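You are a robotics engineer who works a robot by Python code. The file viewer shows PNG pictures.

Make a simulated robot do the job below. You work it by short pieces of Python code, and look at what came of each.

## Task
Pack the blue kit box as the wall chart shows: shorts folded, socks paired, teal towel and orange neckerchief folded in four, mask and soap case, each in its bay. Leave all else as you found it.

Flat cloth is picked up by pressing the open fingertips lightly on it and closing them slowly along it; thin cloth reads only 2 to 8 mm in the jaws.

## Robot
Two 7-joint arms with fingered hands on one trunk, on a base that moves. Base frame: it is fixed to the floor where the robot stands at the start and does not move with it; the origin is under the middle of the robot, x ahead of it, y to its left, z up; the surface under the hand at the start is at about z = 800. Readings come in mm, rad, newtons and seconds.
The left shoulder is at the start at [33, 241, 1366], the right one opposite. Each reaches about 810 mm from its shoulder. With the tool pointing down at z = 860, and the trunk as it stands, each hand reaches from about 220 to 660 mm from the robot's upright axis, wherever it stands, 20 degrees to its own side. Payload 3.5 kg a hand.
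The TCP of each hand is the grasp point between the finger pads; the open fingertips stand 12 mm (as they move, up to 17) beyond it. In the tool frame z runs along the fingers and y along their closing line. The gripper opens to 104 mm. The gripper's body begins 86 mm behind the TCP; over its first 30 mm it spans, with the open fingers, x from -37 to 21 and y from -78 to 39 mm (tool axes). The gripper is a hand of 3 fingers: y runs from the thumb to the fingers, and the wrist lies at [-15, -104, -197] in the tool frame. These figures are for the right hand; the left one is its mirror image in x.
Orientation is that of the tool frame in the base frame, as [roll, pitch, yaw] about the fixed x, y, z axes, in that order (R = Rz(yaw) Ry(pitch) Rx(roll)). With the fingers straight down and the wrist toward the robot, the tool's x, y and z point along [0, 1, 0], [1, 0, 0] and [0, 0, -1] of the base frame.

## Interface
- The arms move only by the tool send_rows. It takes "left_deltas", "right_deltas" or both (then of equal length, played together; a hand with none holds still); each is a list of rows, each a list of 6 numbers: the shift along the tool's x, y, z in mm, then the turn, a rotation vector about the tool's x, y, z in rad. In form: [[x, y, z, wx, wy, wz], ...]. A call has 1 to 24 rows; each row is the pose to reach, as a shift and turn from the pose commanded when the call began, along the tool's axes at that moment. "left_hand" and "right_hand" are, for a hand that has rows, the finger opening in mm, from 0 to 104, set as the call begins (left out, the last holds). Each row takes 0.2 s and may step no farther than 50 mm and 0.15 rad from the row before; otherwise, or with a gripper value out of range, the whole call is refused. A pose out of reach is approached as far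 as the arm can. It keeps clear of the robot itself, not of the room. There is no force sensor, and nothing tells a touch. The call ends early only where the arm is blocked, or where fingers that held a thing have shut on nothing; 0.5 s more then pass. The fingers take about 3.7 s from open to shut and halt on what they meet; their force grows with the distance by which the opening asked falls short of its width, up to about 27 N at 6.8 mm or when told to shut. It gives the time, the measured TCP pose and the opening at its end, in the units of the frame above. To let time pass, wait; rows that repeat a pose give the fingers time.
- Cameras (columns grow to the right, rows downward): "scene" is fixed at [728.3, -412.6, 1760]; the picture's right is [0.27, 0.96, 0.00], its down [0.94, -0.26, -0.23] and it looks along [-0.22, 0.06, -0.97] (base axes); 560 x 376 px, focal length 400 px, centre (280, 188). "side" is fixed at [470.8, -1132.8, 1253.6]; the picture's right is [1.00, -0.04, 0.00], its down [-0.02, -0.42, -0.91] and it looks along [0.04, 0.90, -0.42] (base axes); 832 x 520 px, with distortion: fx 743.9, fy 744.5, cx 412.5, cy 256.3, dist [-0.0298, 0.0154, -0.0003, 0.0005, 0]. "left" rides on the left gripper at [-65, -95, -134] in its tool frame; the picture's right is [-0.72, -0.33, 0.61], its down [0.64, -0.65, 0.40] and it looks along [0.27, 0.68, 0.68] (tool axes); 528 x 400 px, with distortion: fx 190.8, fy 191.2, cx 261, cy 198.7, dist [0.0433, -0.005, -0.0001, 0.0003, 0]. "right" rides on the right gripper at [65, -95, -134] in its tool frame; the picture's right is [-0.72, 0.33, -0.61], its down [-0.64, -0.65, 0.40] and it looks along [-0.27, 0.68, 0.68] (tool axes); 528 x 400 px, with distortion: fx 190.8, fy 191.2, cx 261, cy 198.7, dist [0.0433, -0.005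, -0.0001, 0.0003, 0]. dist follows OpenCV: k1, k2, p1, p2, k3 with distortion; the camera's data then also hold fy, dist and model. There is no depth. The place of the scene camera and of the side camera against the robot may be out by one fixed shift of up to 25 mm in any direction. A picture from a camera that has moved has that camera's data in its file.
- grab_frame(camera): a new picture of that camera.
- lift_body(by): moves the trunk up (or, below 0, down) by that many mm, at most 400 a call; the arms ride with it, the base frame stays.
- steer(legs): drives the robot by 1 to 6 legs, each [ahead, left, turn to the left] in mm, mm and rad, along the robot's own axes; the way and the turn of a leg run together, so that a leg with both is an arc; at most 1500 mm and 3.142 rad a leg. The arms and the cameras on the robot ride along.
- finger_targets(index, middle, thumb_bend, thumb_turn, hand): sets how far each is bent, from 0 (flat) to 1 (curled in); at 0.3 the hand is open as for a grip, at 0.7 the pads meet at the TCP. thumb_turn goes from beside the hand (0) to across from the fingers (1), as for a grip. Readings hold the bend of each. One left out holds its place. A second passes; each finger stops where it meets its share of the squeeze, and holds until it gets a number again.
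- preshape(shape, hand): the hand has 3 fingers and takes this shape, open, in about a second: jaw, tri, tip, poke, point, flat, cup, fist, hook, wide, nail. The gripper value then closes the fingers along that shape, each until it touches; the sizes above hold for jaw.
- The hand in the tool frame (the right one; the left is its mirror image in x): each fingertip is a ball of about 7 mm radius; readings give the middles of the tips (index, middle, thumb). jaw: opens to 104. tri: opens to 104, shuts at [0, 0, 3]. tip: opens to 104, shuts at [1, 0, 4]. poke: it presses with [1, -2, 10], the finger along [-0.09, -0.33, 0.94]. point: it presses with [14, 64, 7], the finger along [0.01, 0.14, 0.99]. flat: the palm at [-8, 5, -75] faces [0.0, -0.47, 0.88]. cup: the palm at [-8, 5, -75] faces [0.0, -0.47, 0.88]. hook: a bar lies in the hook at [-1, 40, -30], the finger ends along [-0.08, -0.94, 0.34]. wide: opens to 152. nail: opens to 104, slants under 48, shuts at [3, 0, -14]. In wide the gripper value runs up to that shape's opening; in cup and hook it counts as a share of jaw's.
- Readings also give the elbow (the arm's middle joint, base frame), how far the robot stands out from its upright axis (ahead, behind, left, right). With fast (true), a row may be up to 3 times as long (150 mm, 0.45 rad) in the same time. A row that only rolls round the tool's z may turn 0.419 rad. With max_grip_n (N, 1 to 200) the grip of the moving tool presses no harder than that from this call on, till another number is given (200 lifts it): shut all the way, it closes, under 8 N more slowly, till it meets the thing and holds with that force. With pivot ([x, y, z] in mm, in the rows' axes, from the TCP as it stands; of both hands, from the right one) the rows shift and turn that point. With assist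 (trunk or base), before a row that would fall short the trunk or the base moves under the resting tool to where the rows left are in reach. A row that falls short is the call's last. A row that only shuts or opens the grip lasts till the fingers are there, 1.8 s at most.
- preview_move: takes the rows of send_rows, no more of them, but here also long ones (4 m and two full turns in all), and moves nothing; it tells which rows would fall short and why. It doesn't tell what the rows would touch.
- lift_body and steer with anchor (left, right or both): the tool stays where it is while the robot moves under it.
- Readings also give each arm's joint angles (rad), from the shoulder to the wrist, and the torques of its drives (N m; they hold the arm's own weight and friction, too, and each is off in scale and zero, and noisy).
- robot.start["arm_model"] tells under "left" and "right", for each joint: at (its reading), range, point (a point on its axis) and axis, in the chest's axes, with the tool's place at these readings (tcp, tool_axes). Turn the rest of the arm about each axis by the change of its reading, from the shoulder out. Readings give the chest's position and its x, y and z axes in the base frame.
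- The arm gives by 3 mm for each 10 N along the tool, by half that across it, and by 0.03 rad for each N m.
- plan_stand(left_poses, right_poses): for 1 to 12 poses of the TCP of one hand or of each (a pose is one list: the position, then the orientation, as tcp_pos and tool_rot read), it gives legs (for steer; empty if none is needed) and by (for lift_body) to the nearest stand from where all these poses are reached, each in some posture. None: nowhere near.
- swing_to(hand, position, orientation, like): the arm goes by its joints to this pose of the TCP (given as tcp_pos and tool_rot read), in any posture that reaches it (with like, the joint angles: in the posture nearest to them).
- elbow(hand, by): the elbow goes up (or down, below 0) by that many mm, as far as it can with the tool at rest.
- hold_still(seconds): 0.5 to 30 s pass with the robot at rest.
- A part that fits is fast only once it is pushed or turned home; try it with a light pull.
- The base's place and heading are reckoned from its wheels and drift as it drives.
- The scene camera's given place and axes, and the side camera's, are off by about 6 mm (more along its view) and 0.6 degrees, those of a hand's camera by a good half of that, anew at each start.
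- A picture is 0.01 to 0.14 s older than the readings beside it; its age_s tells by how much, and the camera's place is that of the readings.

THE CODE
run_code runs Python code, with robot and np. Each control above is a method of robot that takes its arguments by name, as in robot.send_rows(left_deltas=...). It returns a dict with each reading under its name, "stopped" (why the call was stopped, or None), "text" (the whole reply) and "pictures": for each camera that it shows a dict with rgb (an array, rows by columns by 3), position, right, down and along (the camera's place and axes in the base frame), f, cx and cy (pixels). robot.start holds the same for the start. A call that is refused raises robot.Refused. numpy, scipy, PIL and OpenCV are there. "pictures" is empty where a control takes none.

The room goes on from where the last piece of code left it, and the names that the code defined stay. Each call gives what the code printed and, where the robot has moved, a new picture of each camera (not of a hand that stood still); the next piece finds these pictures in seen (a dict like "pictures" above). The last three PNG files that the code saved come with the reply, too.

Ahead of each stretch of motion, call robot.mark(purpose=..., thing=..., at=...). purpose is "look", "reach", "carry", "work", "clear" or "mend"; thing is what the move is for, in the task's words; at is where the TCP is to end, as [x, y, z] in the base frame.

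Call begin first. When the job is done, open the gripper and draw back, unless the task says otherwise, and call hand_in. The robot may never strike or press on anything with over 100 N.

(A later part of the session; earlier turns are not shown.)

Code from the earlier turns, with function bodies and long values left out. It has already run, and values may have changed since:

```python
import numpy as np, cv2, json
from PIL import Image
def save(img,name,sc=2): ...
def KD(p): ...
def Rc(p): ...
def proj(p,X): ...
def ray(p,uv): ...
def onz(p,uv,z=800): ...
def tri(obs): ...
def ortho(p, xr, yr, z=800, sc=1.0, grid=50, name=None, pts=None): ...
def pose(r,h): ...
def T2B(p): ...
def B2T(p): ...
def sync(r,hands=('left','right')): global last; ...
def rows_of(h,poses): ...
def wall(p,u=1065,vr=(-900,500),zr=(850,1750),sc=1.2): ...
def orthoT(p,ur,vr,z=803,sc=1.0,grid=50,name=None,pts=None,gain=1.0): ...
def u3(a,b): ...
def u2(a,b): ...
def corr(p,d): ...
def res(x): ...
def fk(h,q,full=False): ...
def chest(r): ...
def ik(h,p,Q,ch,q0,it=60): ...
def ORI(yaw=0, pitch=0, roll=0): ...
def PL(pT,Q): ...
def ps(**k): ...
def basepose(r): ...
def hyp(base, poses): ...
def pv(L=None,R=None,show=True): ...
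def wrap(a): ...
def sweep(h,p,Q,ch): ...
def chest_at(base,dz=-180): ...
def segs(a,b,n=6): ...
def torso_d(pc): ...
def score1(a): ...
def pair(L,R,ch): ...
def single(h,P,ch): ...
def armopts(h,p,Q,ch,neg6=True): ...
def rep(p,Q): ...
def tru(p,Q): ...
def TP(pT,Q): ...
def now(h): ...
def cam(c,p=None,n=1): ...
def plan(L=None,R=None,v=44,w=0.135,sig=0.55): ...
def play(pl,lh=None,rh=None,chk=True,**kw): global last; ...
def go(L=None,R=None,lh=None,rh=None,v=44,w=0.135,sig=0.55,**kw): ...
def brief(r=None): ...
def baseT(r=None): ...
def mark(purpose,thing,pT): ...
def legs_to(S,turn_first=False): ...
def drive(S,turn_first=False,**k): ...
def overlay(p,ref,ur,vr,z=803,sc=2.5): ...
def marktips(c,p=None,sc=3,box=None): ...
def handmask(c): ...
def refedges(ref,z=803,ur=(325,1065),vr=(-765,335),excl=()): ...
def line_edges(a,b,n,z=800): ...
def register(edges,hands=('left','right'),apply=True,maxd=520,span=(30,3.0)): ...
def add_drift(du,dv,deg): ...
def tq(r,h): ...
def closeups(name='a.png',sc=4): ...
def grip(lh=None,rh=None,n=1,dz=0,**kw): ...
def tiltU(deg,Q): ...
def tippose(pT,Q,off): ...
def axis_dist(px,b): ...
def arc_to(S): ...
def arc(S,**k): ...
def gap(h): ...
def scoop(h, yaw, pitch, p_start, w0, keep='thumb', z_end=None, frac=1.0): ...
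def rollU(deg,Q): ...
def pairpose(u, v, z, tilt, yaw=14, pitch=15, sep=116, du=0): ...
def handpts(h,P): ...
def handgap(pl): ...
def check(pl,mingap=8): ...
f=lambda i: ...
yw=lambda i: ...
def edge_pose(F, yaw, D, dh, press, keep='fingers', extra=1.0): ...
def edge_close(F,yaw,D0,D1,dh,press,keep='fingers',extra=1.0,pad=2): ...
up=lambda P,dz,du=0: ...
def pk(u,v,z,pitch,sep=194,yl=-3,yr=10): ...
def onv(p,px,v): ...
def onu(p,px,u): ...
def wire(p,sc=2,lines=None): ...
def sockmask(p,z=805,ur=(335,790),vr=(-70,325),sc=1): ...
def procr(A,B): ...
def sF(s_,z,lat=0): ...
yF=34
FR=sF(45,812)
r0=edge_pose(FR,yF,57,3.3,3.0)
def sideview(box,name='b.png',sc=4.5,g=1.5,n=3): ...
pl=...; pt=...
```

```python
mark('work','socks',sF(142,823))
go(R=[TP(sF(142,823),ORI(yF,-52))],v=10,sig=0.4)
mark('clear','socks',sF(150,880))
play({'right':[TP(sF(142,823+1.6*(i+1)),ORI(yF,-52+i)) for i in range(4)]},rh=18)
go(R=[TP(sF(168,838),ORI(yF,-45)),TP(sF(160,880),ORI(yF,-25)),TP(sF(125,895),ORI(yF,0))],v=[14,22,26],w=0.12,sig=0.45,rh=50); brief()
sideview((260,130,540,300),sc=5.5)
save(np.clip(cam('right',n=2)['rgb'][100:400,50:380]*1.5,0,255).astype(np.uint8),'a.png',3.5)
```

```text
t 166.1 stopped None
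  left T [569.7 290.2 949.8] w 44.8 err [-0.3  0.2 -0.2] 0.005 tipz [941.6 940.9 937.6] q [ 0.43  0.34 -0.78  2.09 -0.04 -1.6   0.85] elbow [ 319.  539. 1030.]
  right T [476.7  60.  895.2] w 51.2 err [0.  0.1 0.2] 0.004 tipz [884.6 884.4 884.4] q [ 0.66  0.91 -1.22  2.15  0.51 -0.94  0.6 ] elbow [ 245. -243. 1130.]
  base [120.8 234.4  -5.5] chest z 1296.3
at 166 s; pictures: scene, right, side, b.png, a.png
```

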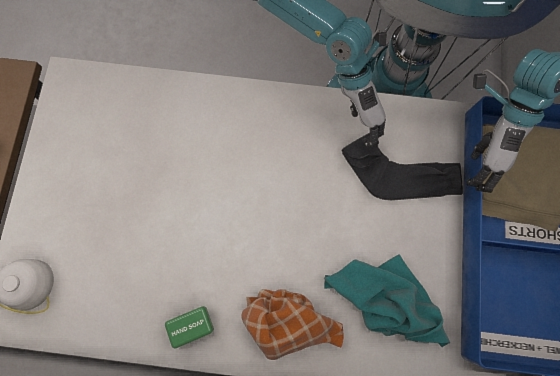

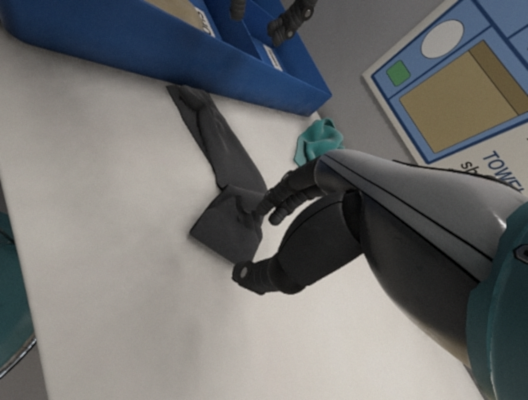

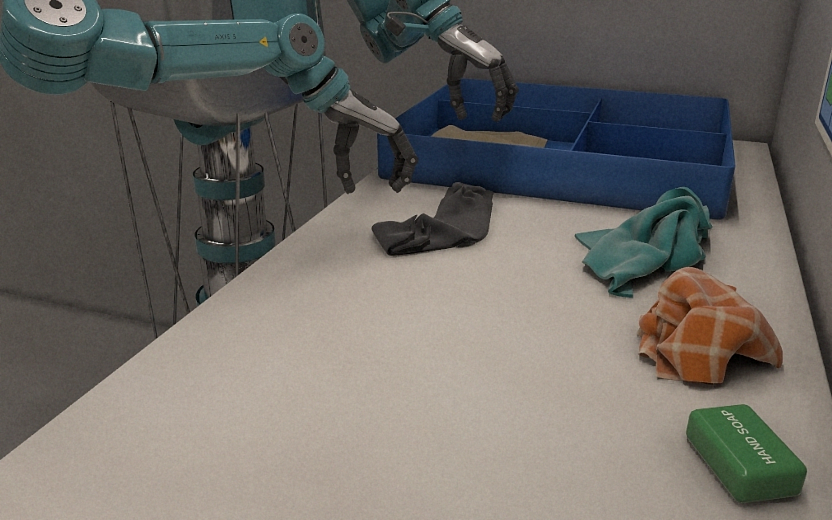

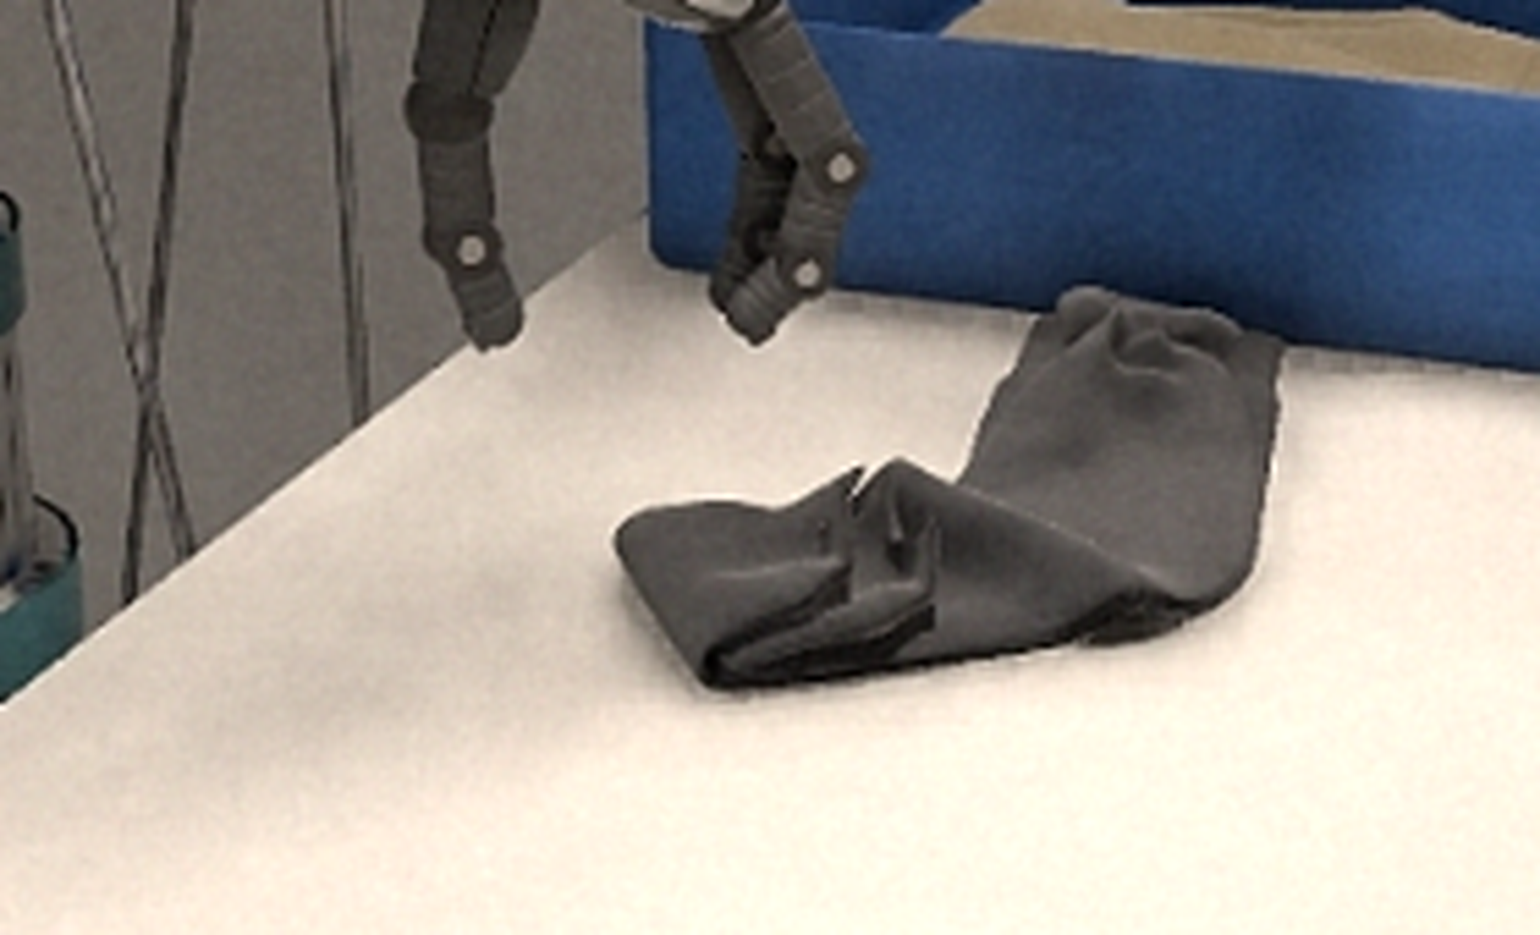

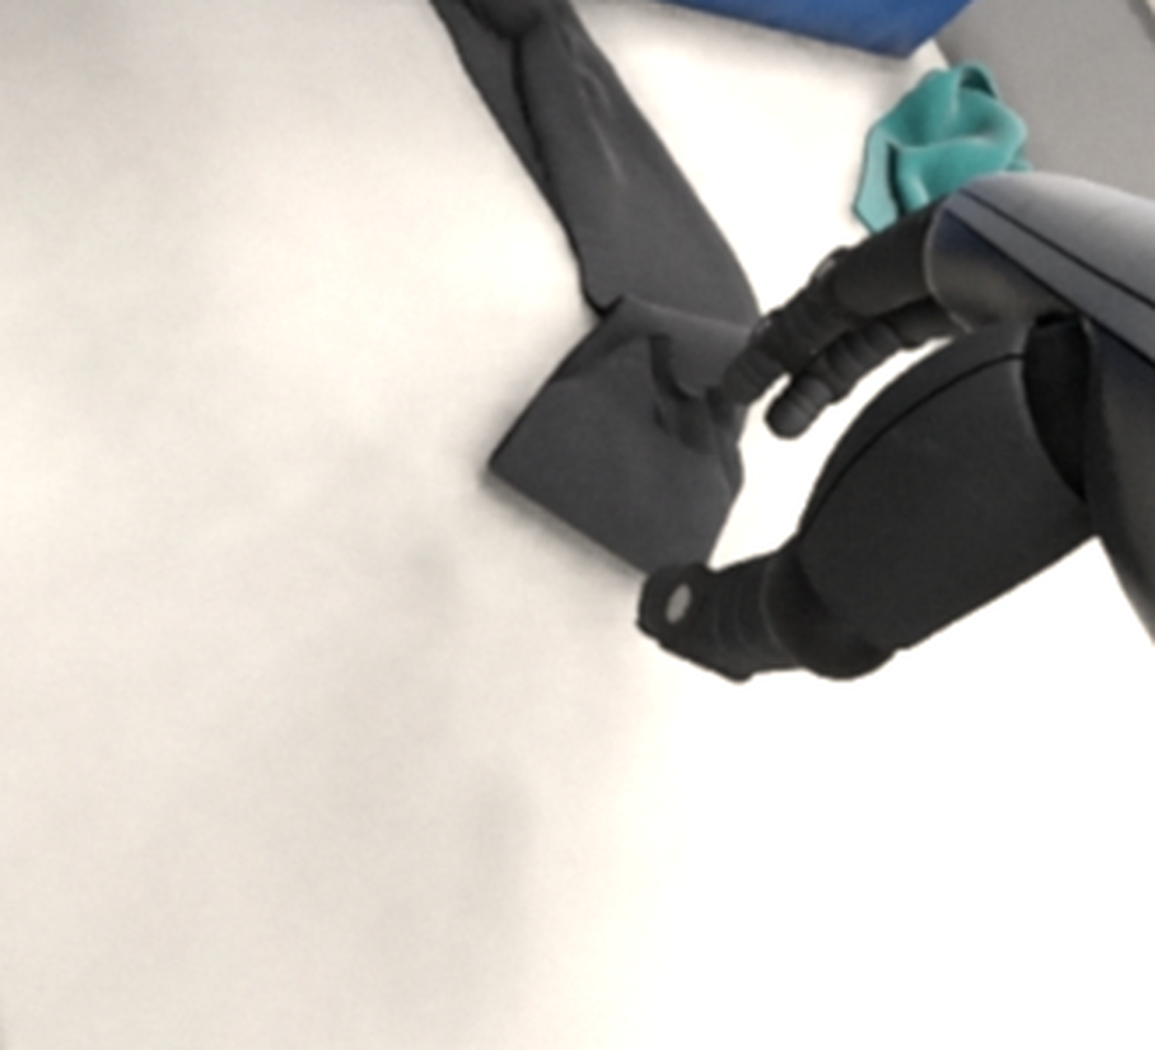

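```python
def bright(p,g=2.2):
    q=dict(p); q['rgb']=np.clip((p['rgb']/255.)**0.75*255*g*0.75,0,255).astype(np.uint8); return q
def tops(ur,vr,z=815,sc=3,cams=('scene','right'),name='a.png',g=2.2,grid=25):
    Image.fromarray(np.hstack([np.array(orthoT(bright(cam(c,n=3),g),ur,vr,z,sc,grid)) for c in cams])).save(name)
tops((380,640),(0,340),sc=2.7)
```

```text
at 166 s; pictures: a.png
```

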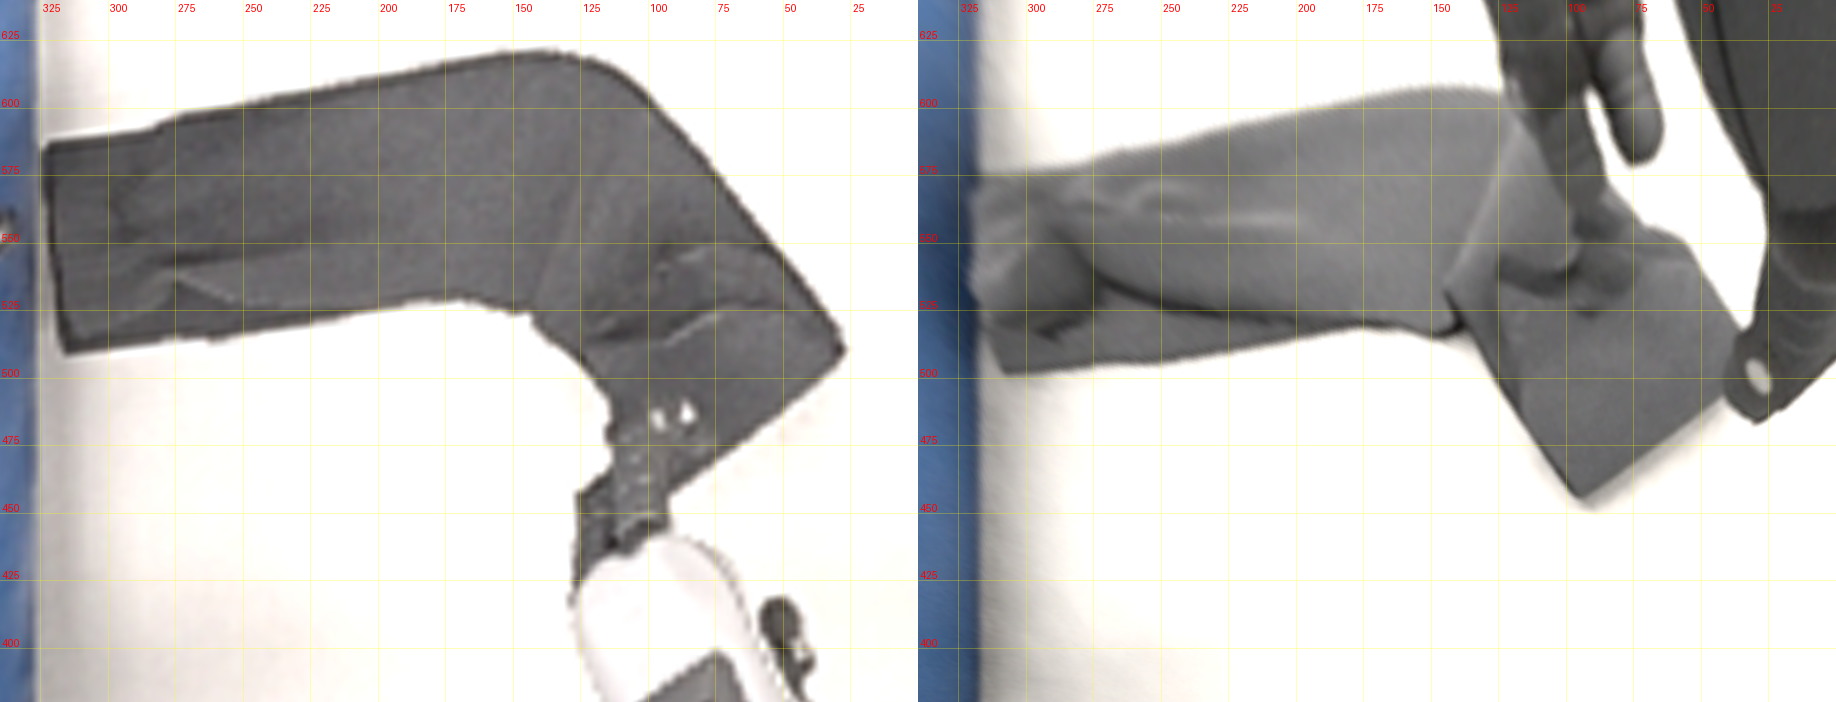

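```python
yF=39; dF=np.array([np.cos(np.radians(yF)),np.sin(np.radians(yF))]); T0=np.array([483.,61.])
FR=sF(37,815.5); r0=edge_pose(FR,yF,50,7,3.0)
l0=TP([556,262,815.5],ORI(-12,1))
mark('reach','socks',sF(12,814))
go([TP([560,266,880],ORI(-12,2)),l0],[up(r0,40),r0],lh=24,rh=36,v=[26,13],sig=0.45); brief()
mark('work','socks',sF(28,814))
play({'right':edge_close(FR,yF,50,22,7.5,3.0)},rh=0); brief(); print(gap('right'))
sideview((300,130,580,300),sc=5.5)
```

```text
t 168.4 stopped None
  left T [556.  261.8 815.9] w 25.0 err [-0.  -0.2  0.4] 0.004 tipz [804.6 804.7 806. ] q [ 0.34  0.3  -0.89  1.71 -0.08 -1.18  0.86] elbow [ 292.  528. 1017.]
  right T [492.6  68.9 816.2] w 36.2 err [0.5 0.5 3.9] 0.005 tipz [809.2 808.5 802.9] q [ 0.52  0.83 -1.24  1.85  0.35 -0.52  0.51] elbow [ 229. -223. 1098.]
  base [120.7 234.4  -5.5] chest z 1296.8
t 170.3 stopped None
  left T [555.6 262.1 815.6] w 25.0 err [-0.4  0.1  0.1] 0.004 tipz [804.3 804.4 805.7] q [ 0.34  0.3  -0.89  1.71 -0.08 -1.18  0.86] elbow [ 291.  527. 1016.]
  right T [502.9  77.8 817.2] w 0.0 err [0.2 0.9 5.1] 0.004 tipz [807.3 807.6 802.7] q [ 0.33  0.8  -1.08  1.78  0.14 -0.25  0.55] elbow [ 196. -215. 1078.]
  base [120.8 234.4  -5.5] chest z 1296.7
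[ 4.8  7.8 17.4 18.7]
at 171 s; pictures: scene, right, left, side, b.png
```

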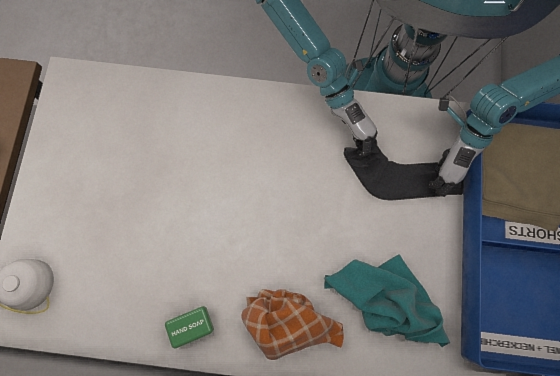

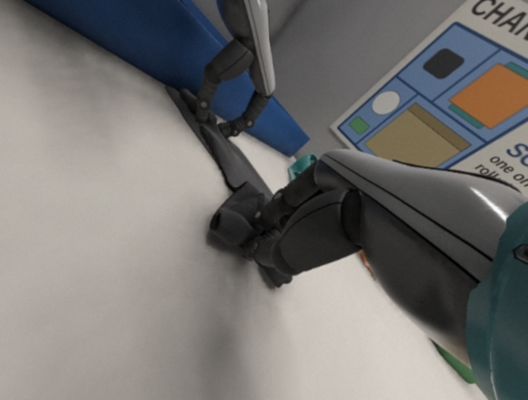

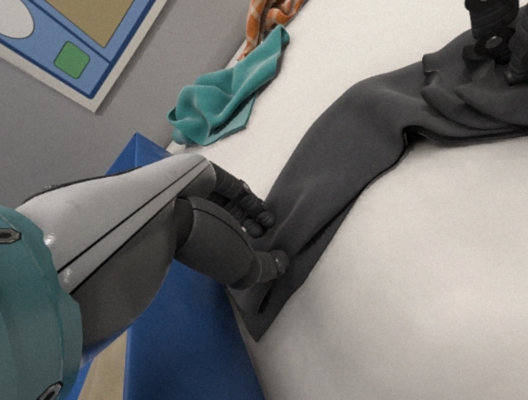

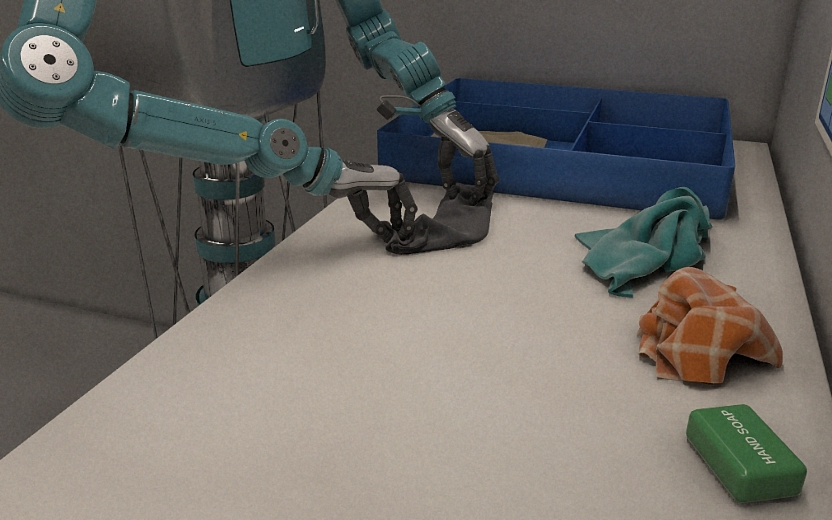

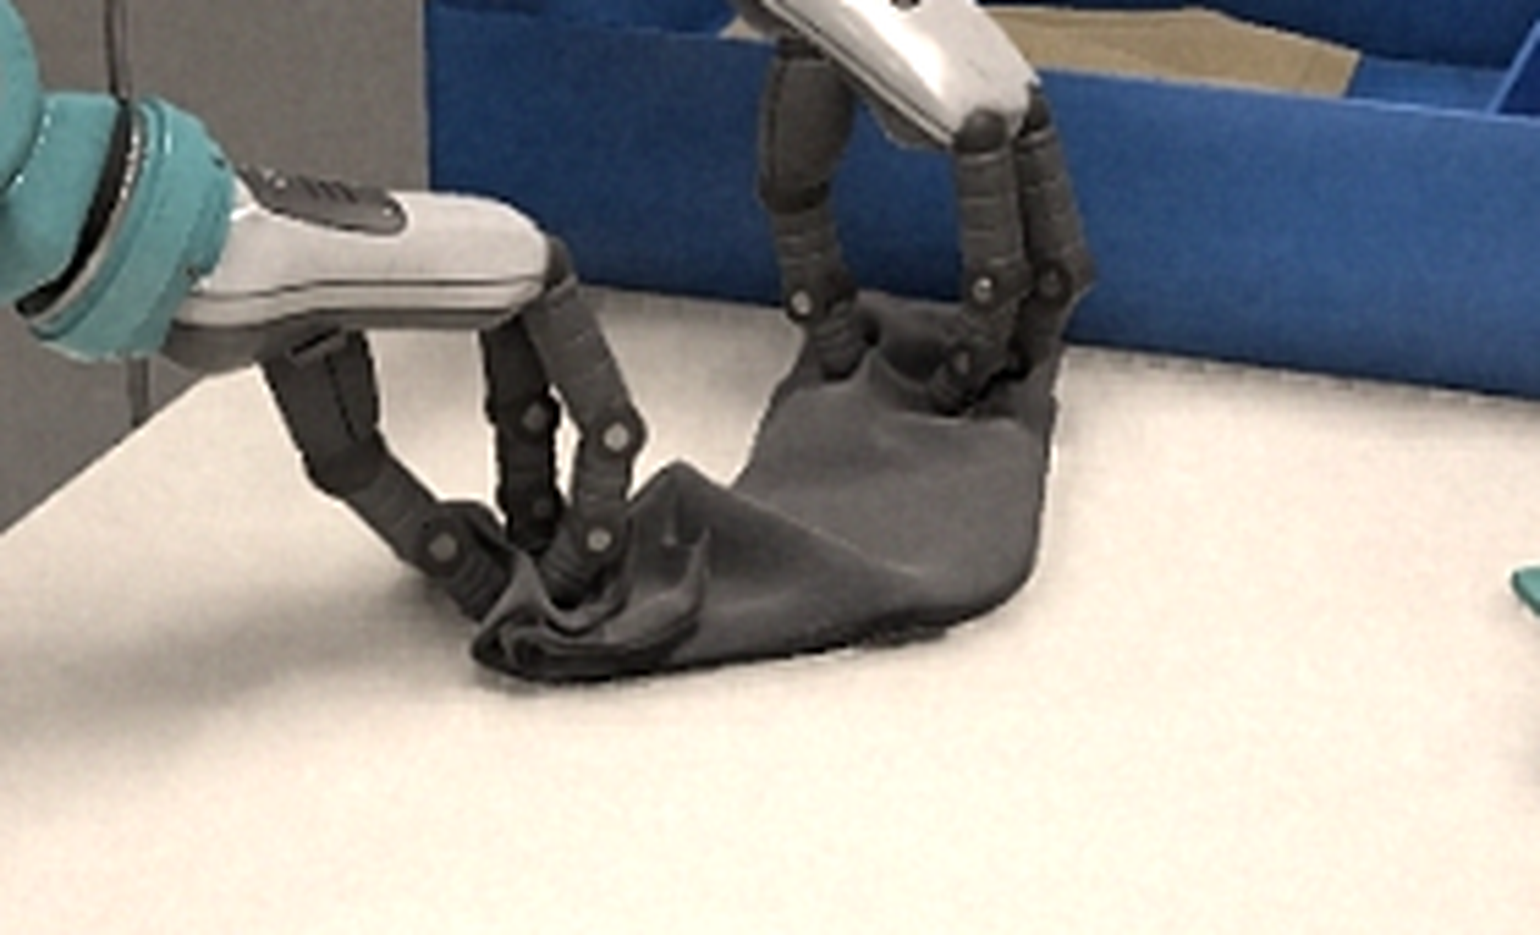

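```python
mark('work','socks',[517,-72,822])
go([TP([556,258,813.3],ORI(-12,1)),TP([556,142,813.3],ORI(-12,1))],[TP([505,70,822],ORI(42,20)),TP([516,-72,822],ORI(56,18))],v=[10,24],sig=0.45); brief(); print(gap('right'))
sideview((300,130,580,330),sc=5.5)
tops((400,660),(-160,240),sc=2.2,cams=('scene','left'))
```

```text
t 173.0 stopped None
  left T [555.9 141.6 814.7] w 14.7 err [-0.1 -0.4  1.4] 0.002 tipz [803.6 804.1 805. ] q [ 0.47 -0.03 -1.01  1.37 -0.21 -1.21  0.97] elbow [ 317.  422. 1024.]
  right T [516.2 -72.2 822.8] w 0.0 err [ 0.2 -0.2  0.8] 0.005 tipz [812.6 812.1 808.9] q [ 1.16  1.   -2.04  1.4   0.26  0.47  0.76] elbow [ 275. -265. 1198.]
  base [120.8 234.4  -5.5] chest z 1296.2
[ 3.7  7.3 16.1 16.2]
at 173 s; pictures: scene, right, left, side, b.png, a.png
```

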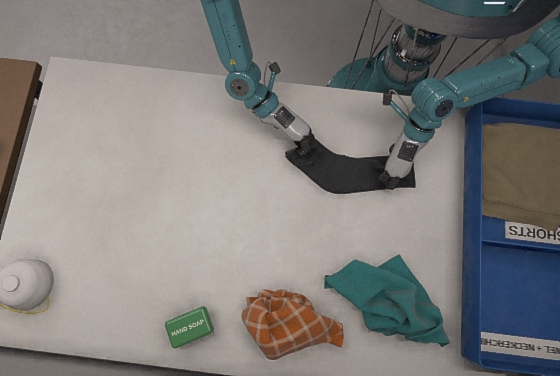

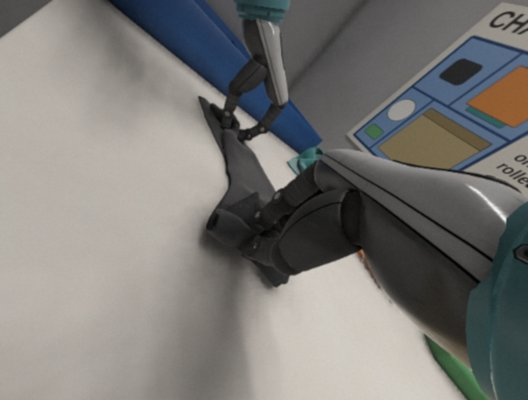

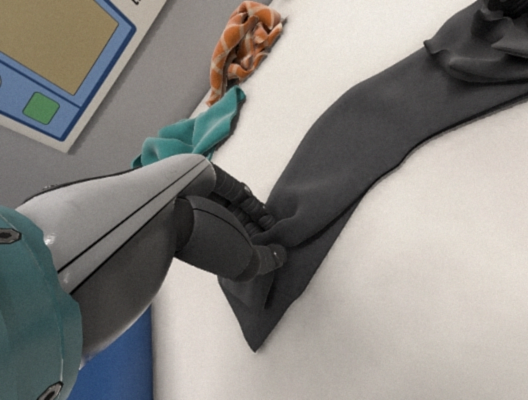

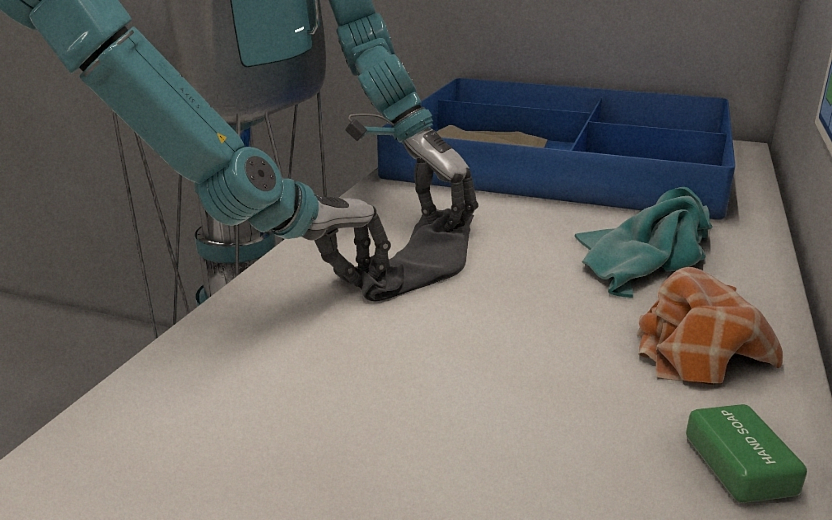

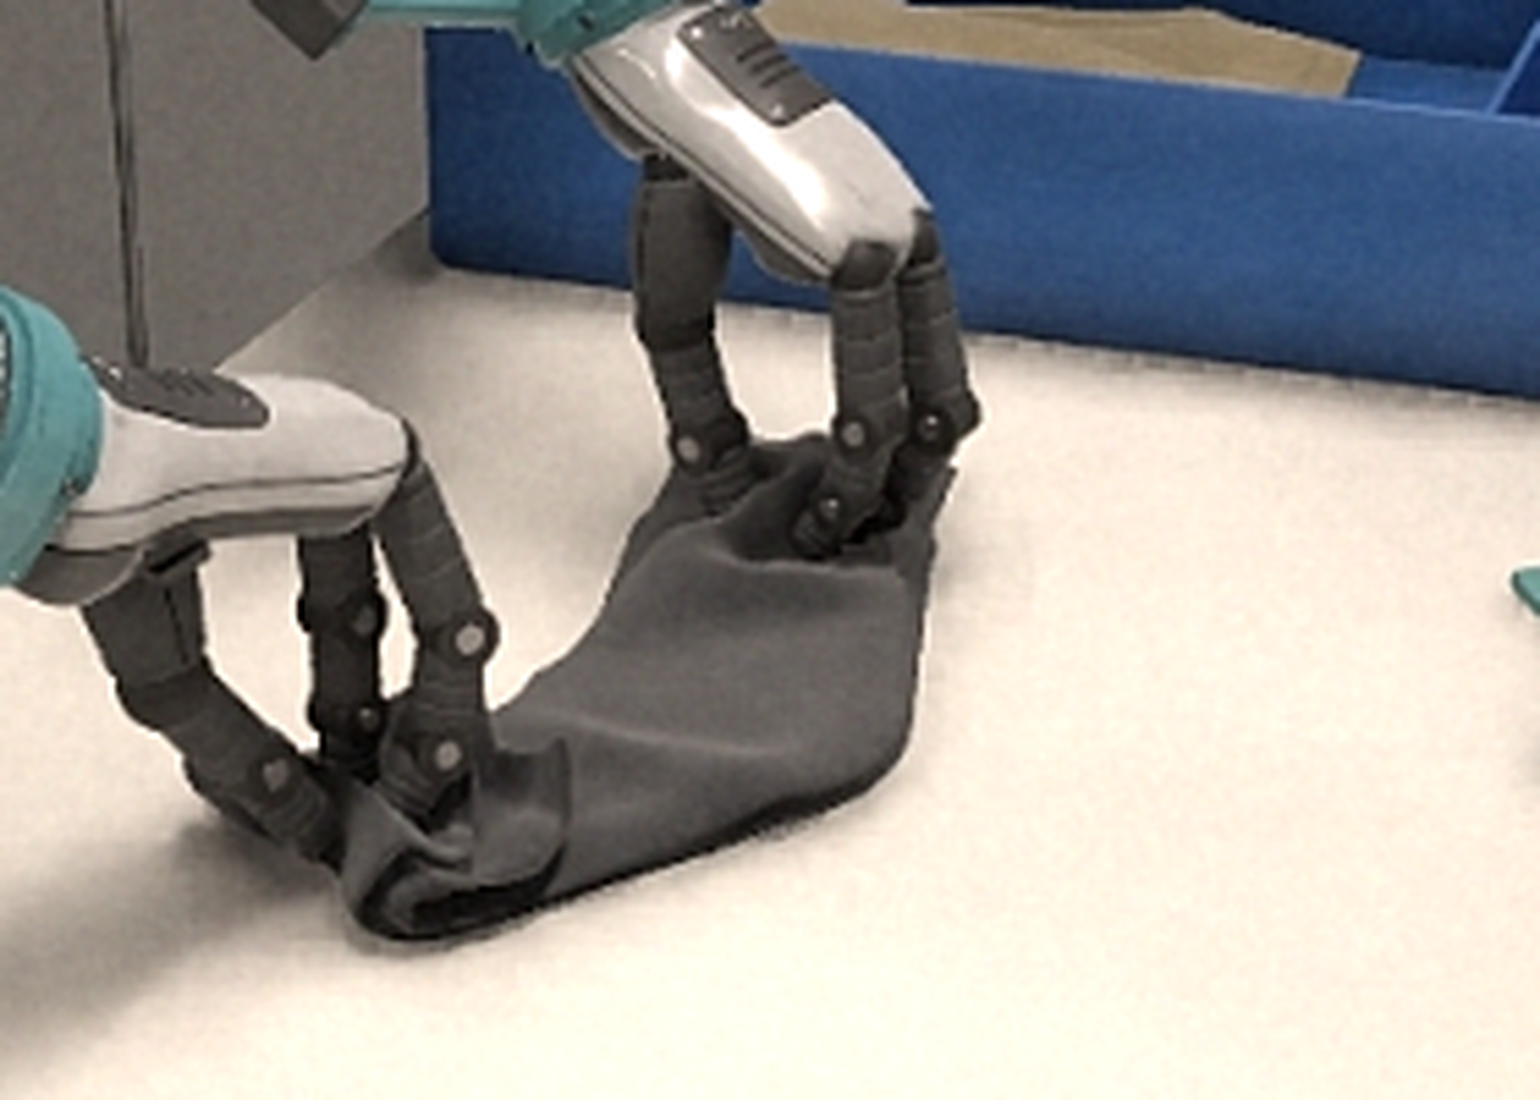

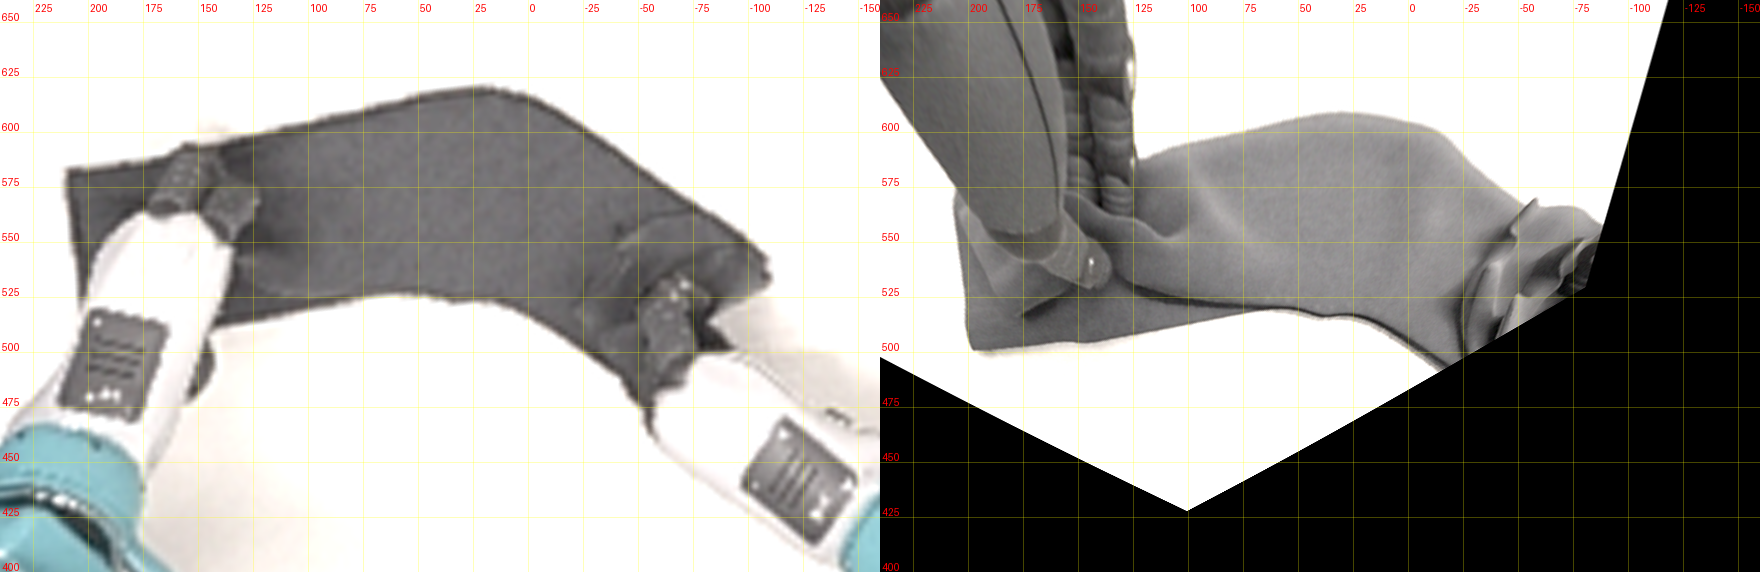

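```python
H=np.array([537.,-36.]); 
def hp(s_,z,ang): return np.r_[H+s_*np.array([np.cos(np.radians(ang)),np.sin(np.radians(ang))]),z]
R_=[TP(hp(-32,848,57),ORI(57,2)),TP(hp(-2,866,58),ORI(59,-20)),TP(hp(30,858,60),ORI(62,-40)),TP(hp(46,836,62),ORI(64,-52))]
L_=[TP([556,142,816],ORI(-12,1)),TP([556,175,875],ORI(-12,3)),TP([565,250,925],ORI(-10,5)),TP([570,285,945],ORI(-8,5))]
pl=plan(L_,R_,v=[16,36,40,20],w=0.11,sig=0.45); print(handgap(pl).round(),check(pl))
mark('work','socks',hp(46,836,62))
play(pl); brief(); print(gap('right'))
sideview((320,130,600,330),sc=5.5)
save(np.clip(cam('right',n=2)['rgb'][100:360,100:380]*1.8,0,255).astype(np.uint8),'a.png',4)
```

```text
[134. 125. 117. 115. 109. 102. 100. 110. 119. 132. 127. 117. 115.] True
t 176.2 stopped None
  left T [570.5 285.3 945.1] w 23.7 err [0.5 0.3 0.1] 0.004 tipz [935.5 935.6 933.1] q [ 0.43  0.36 -0.8   2.07 -0.01 -1.54  0.82] elbow [ 319.  543. 1033.]
  right T [558.1   4.7 836.2] w 0.0 err [-0.5  0.1  0.2] 0.005 tipz [826.3 827.8 838.5] q [ 1.41  0.1  -2.24  0.94 -1.43  1.13  2.82] elbow [ 430.  -46. 1211.]
  base [120.7 234.4  -5.5] chest z 1297.2
[ 2.   5.3 15.1 14.1]
at 176 s; pictures: scene, right, left, side, b.png, a.png
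```

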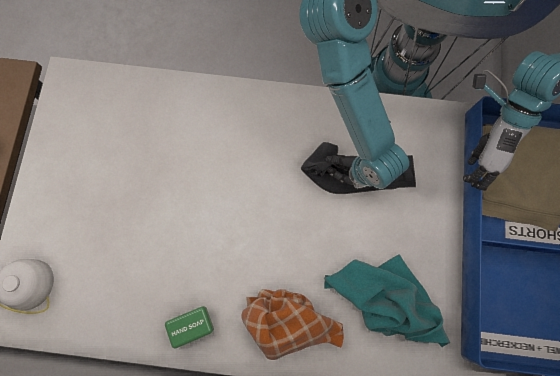

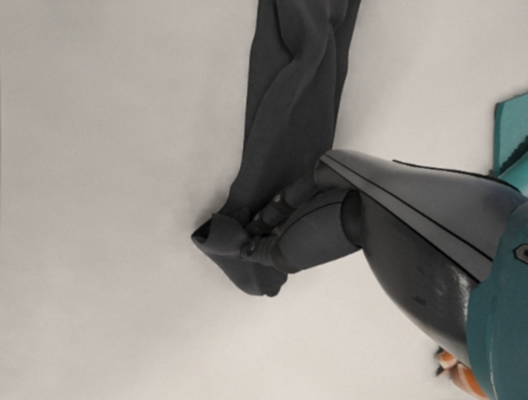

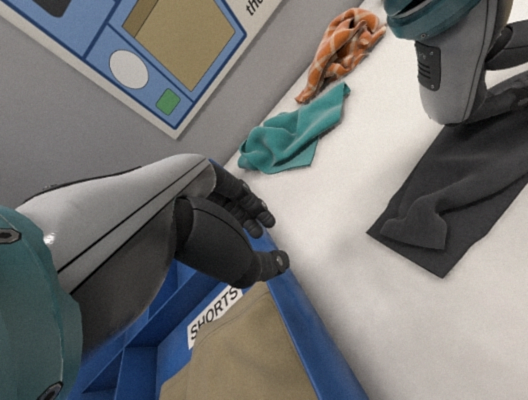

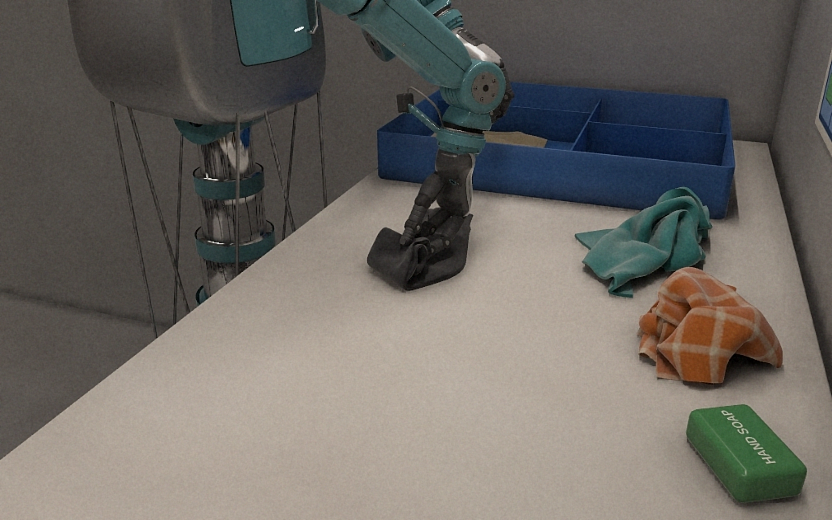

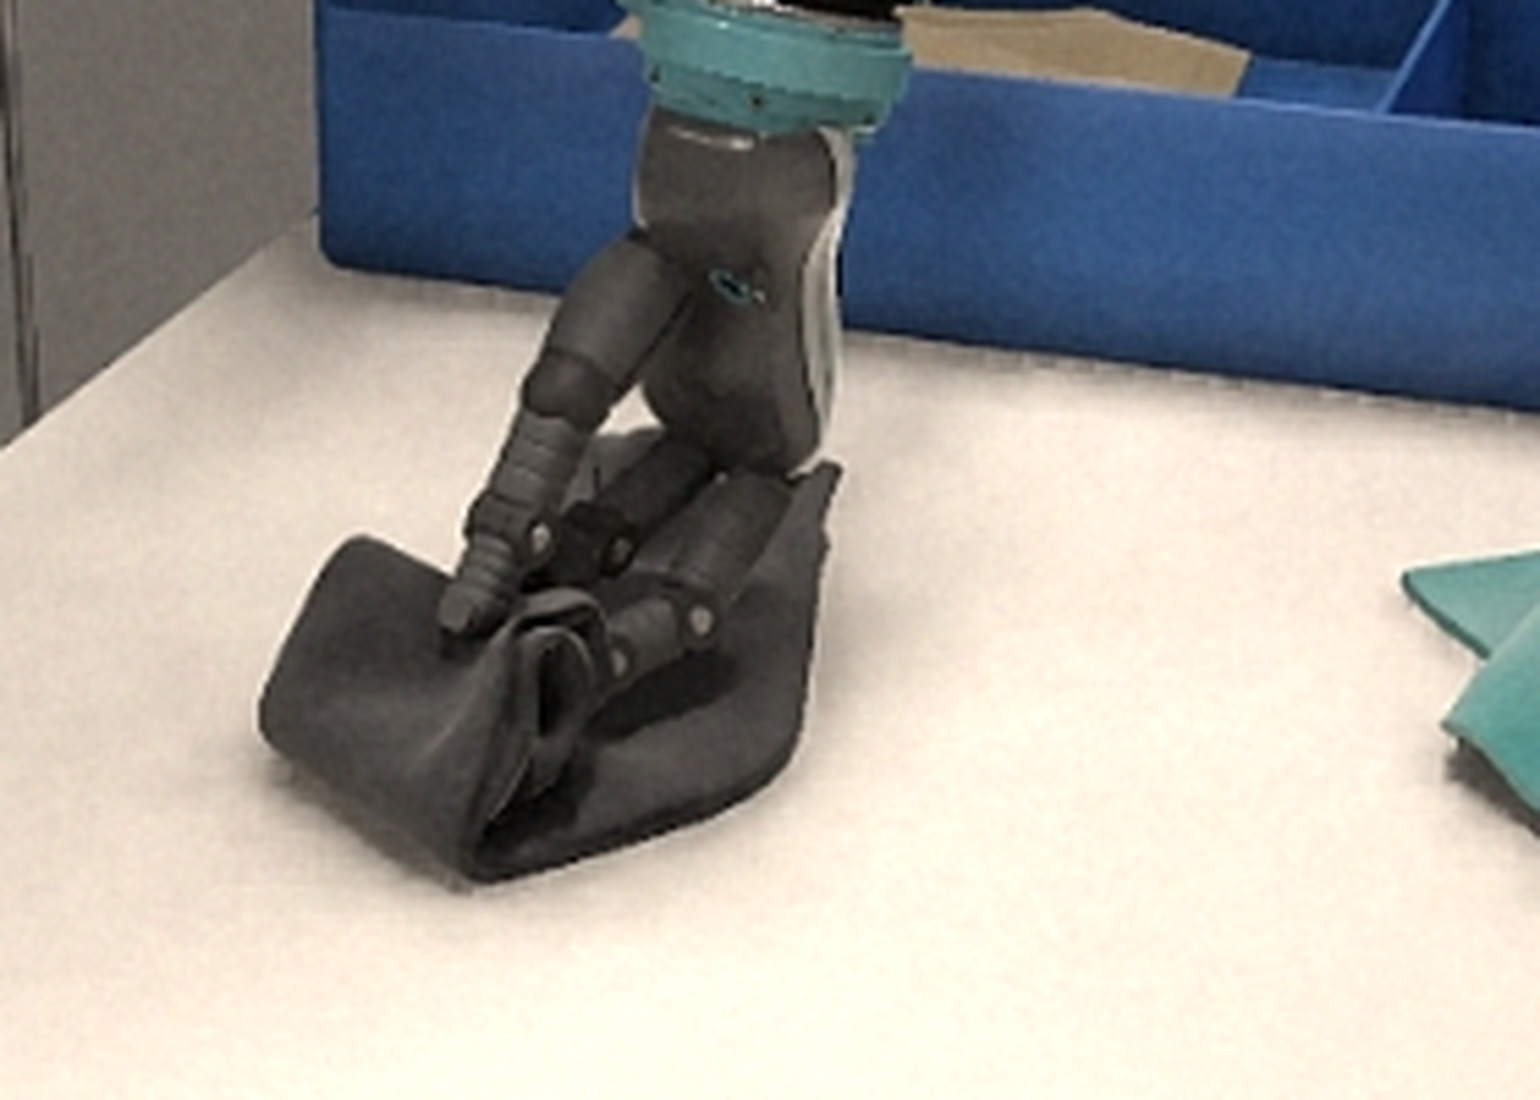

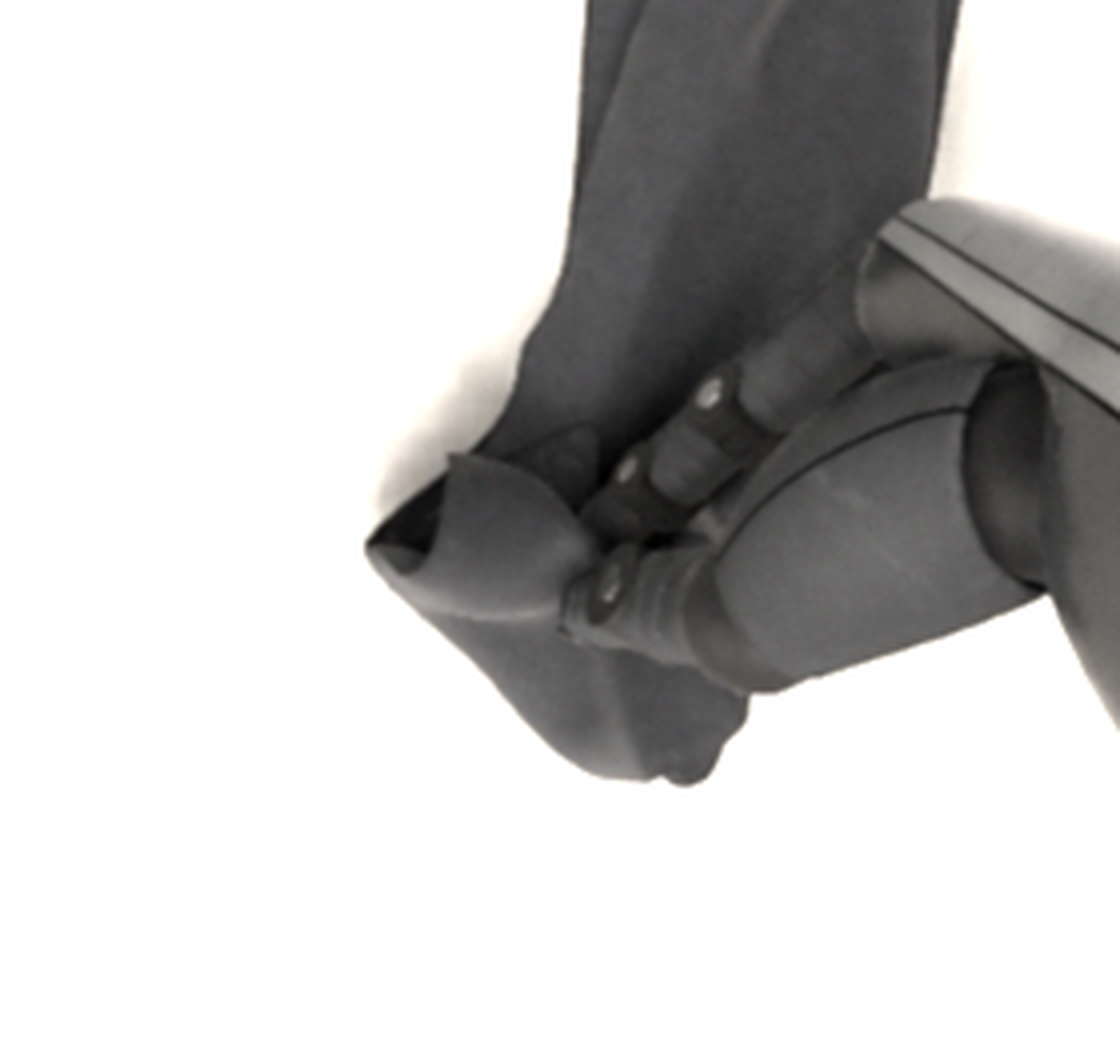

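```python
import inspect
brief()
```

```text
t 176.2 stopped None
  left T [570.5 285.3 945.1] w 23.7 err [0.5 0.3 0.1] 0.004 tipz [935.5 935.6 933.1] q [ 0.43  0.36 -0.8   2.07 -0.01 -1.54  0.82] elbow [ 319.  543. 1033.]
  right T [558.1   4.7 836.2] w 0.0 err [-0.5  0.1  0.2] 0.005 tipz [826.3 827.8 838.5] q [ 1.41  0.1  -2.24  0.94 -1.43  1.13  2.82] elbow [ 430.  -46. 1211.]
  base [120.7 234.4  -5.5] chest z 1297.2
at 176 s; pictures: none, as the robot has not moved
```

```python
tops((440,720),(-110,260),z=812,sc=2.4,cams=('scene','right','left'),name='a.png')
save(cam('right',n=2)['rgb'],'b.png',2)
save(cam('side',n=2)['rgb'],'c.png',1.8)
```

```text
at 176 s; pictures: b.png, c.png
```

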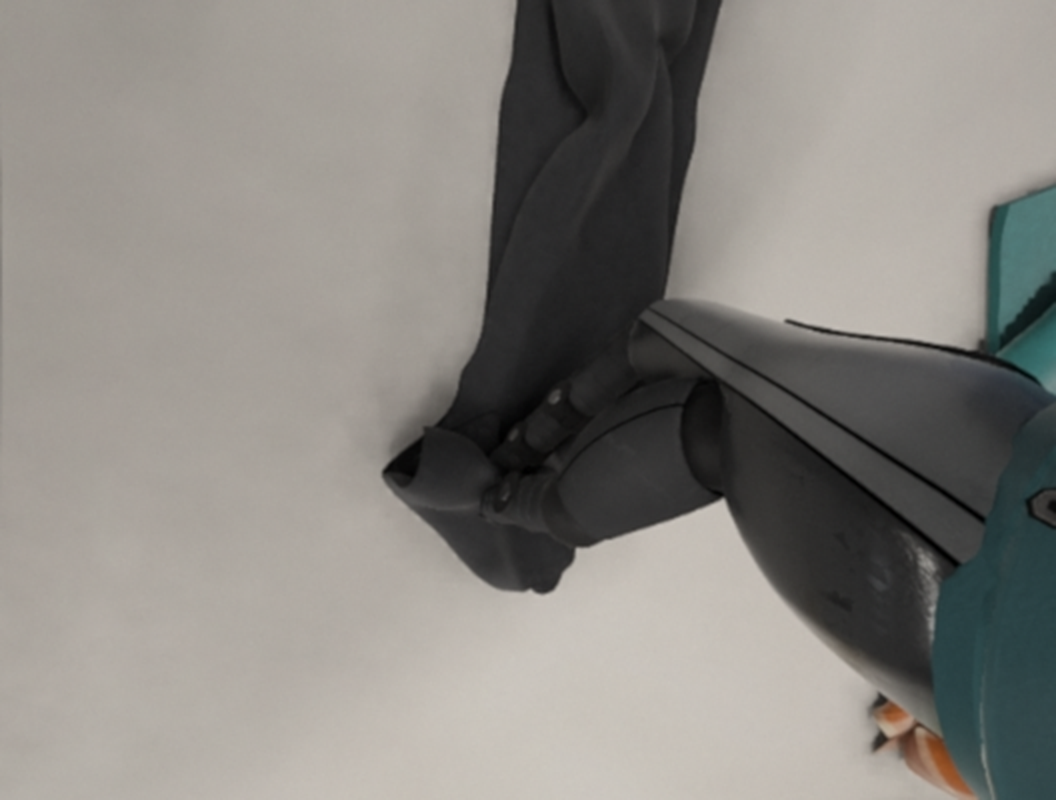

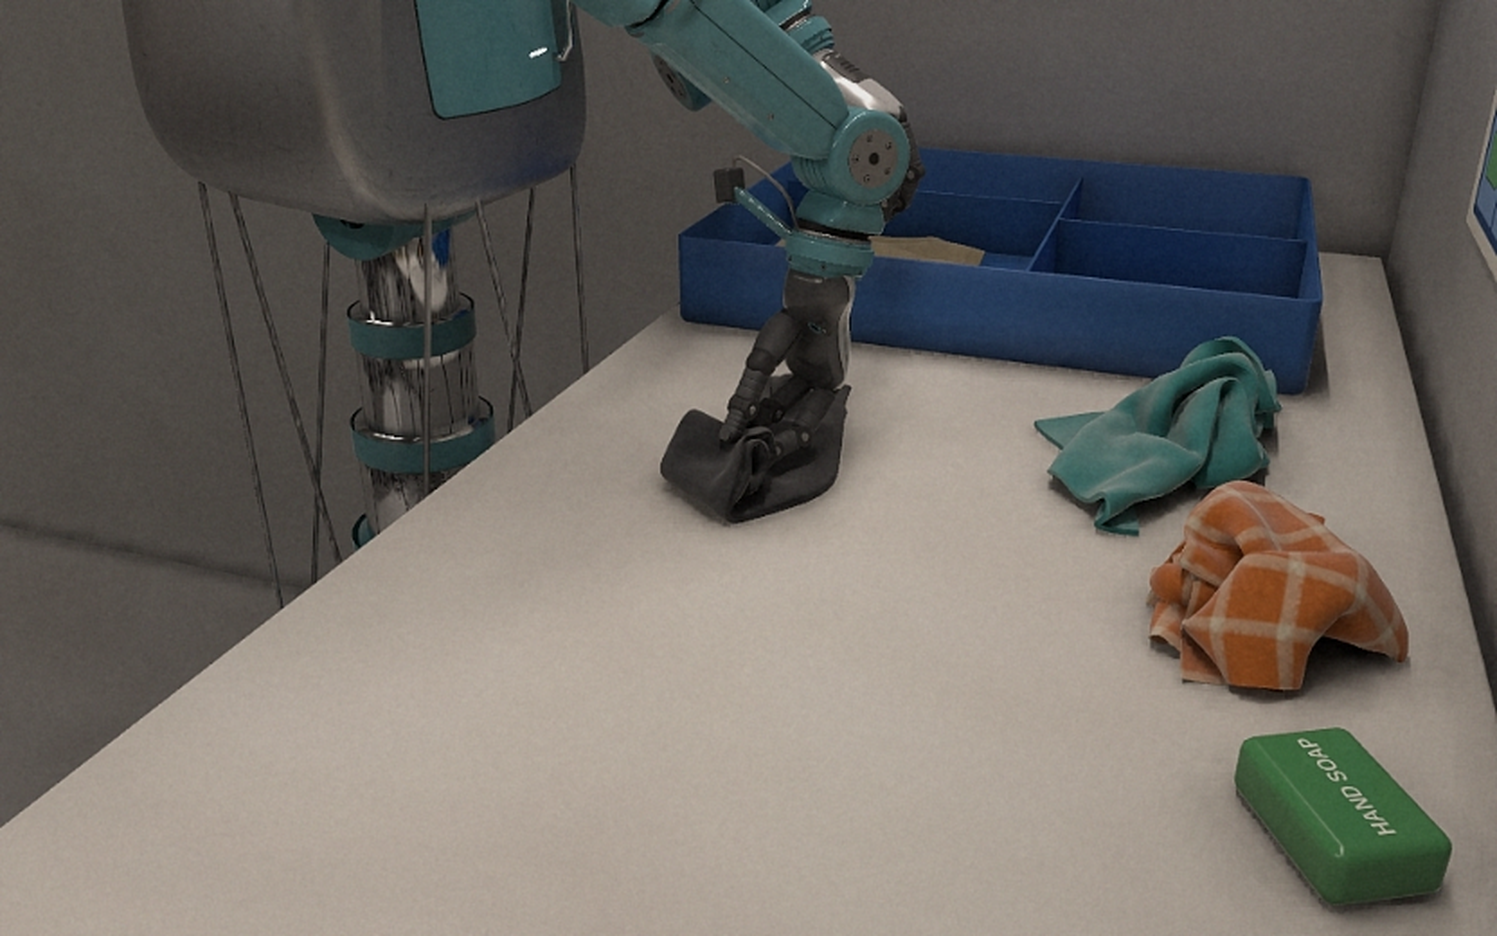

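```python
tops((440,720),(-110,260),z=812,sc=2.0,cams=('scene','right'),name='d.png')
sideview((340,180,500,310),'e.png',7,2.2)
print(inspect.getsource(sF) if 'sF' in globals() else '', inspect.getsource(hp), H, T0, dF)
```

```text
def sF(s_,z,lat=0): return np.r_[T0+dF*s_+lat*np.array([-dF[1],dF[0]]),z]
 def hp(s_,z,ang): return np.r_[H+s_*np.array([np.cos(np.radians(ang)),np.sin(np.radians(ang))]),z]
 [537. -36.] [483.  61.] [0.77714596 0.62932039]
at 176 s; pictures: d.png, e.png
```

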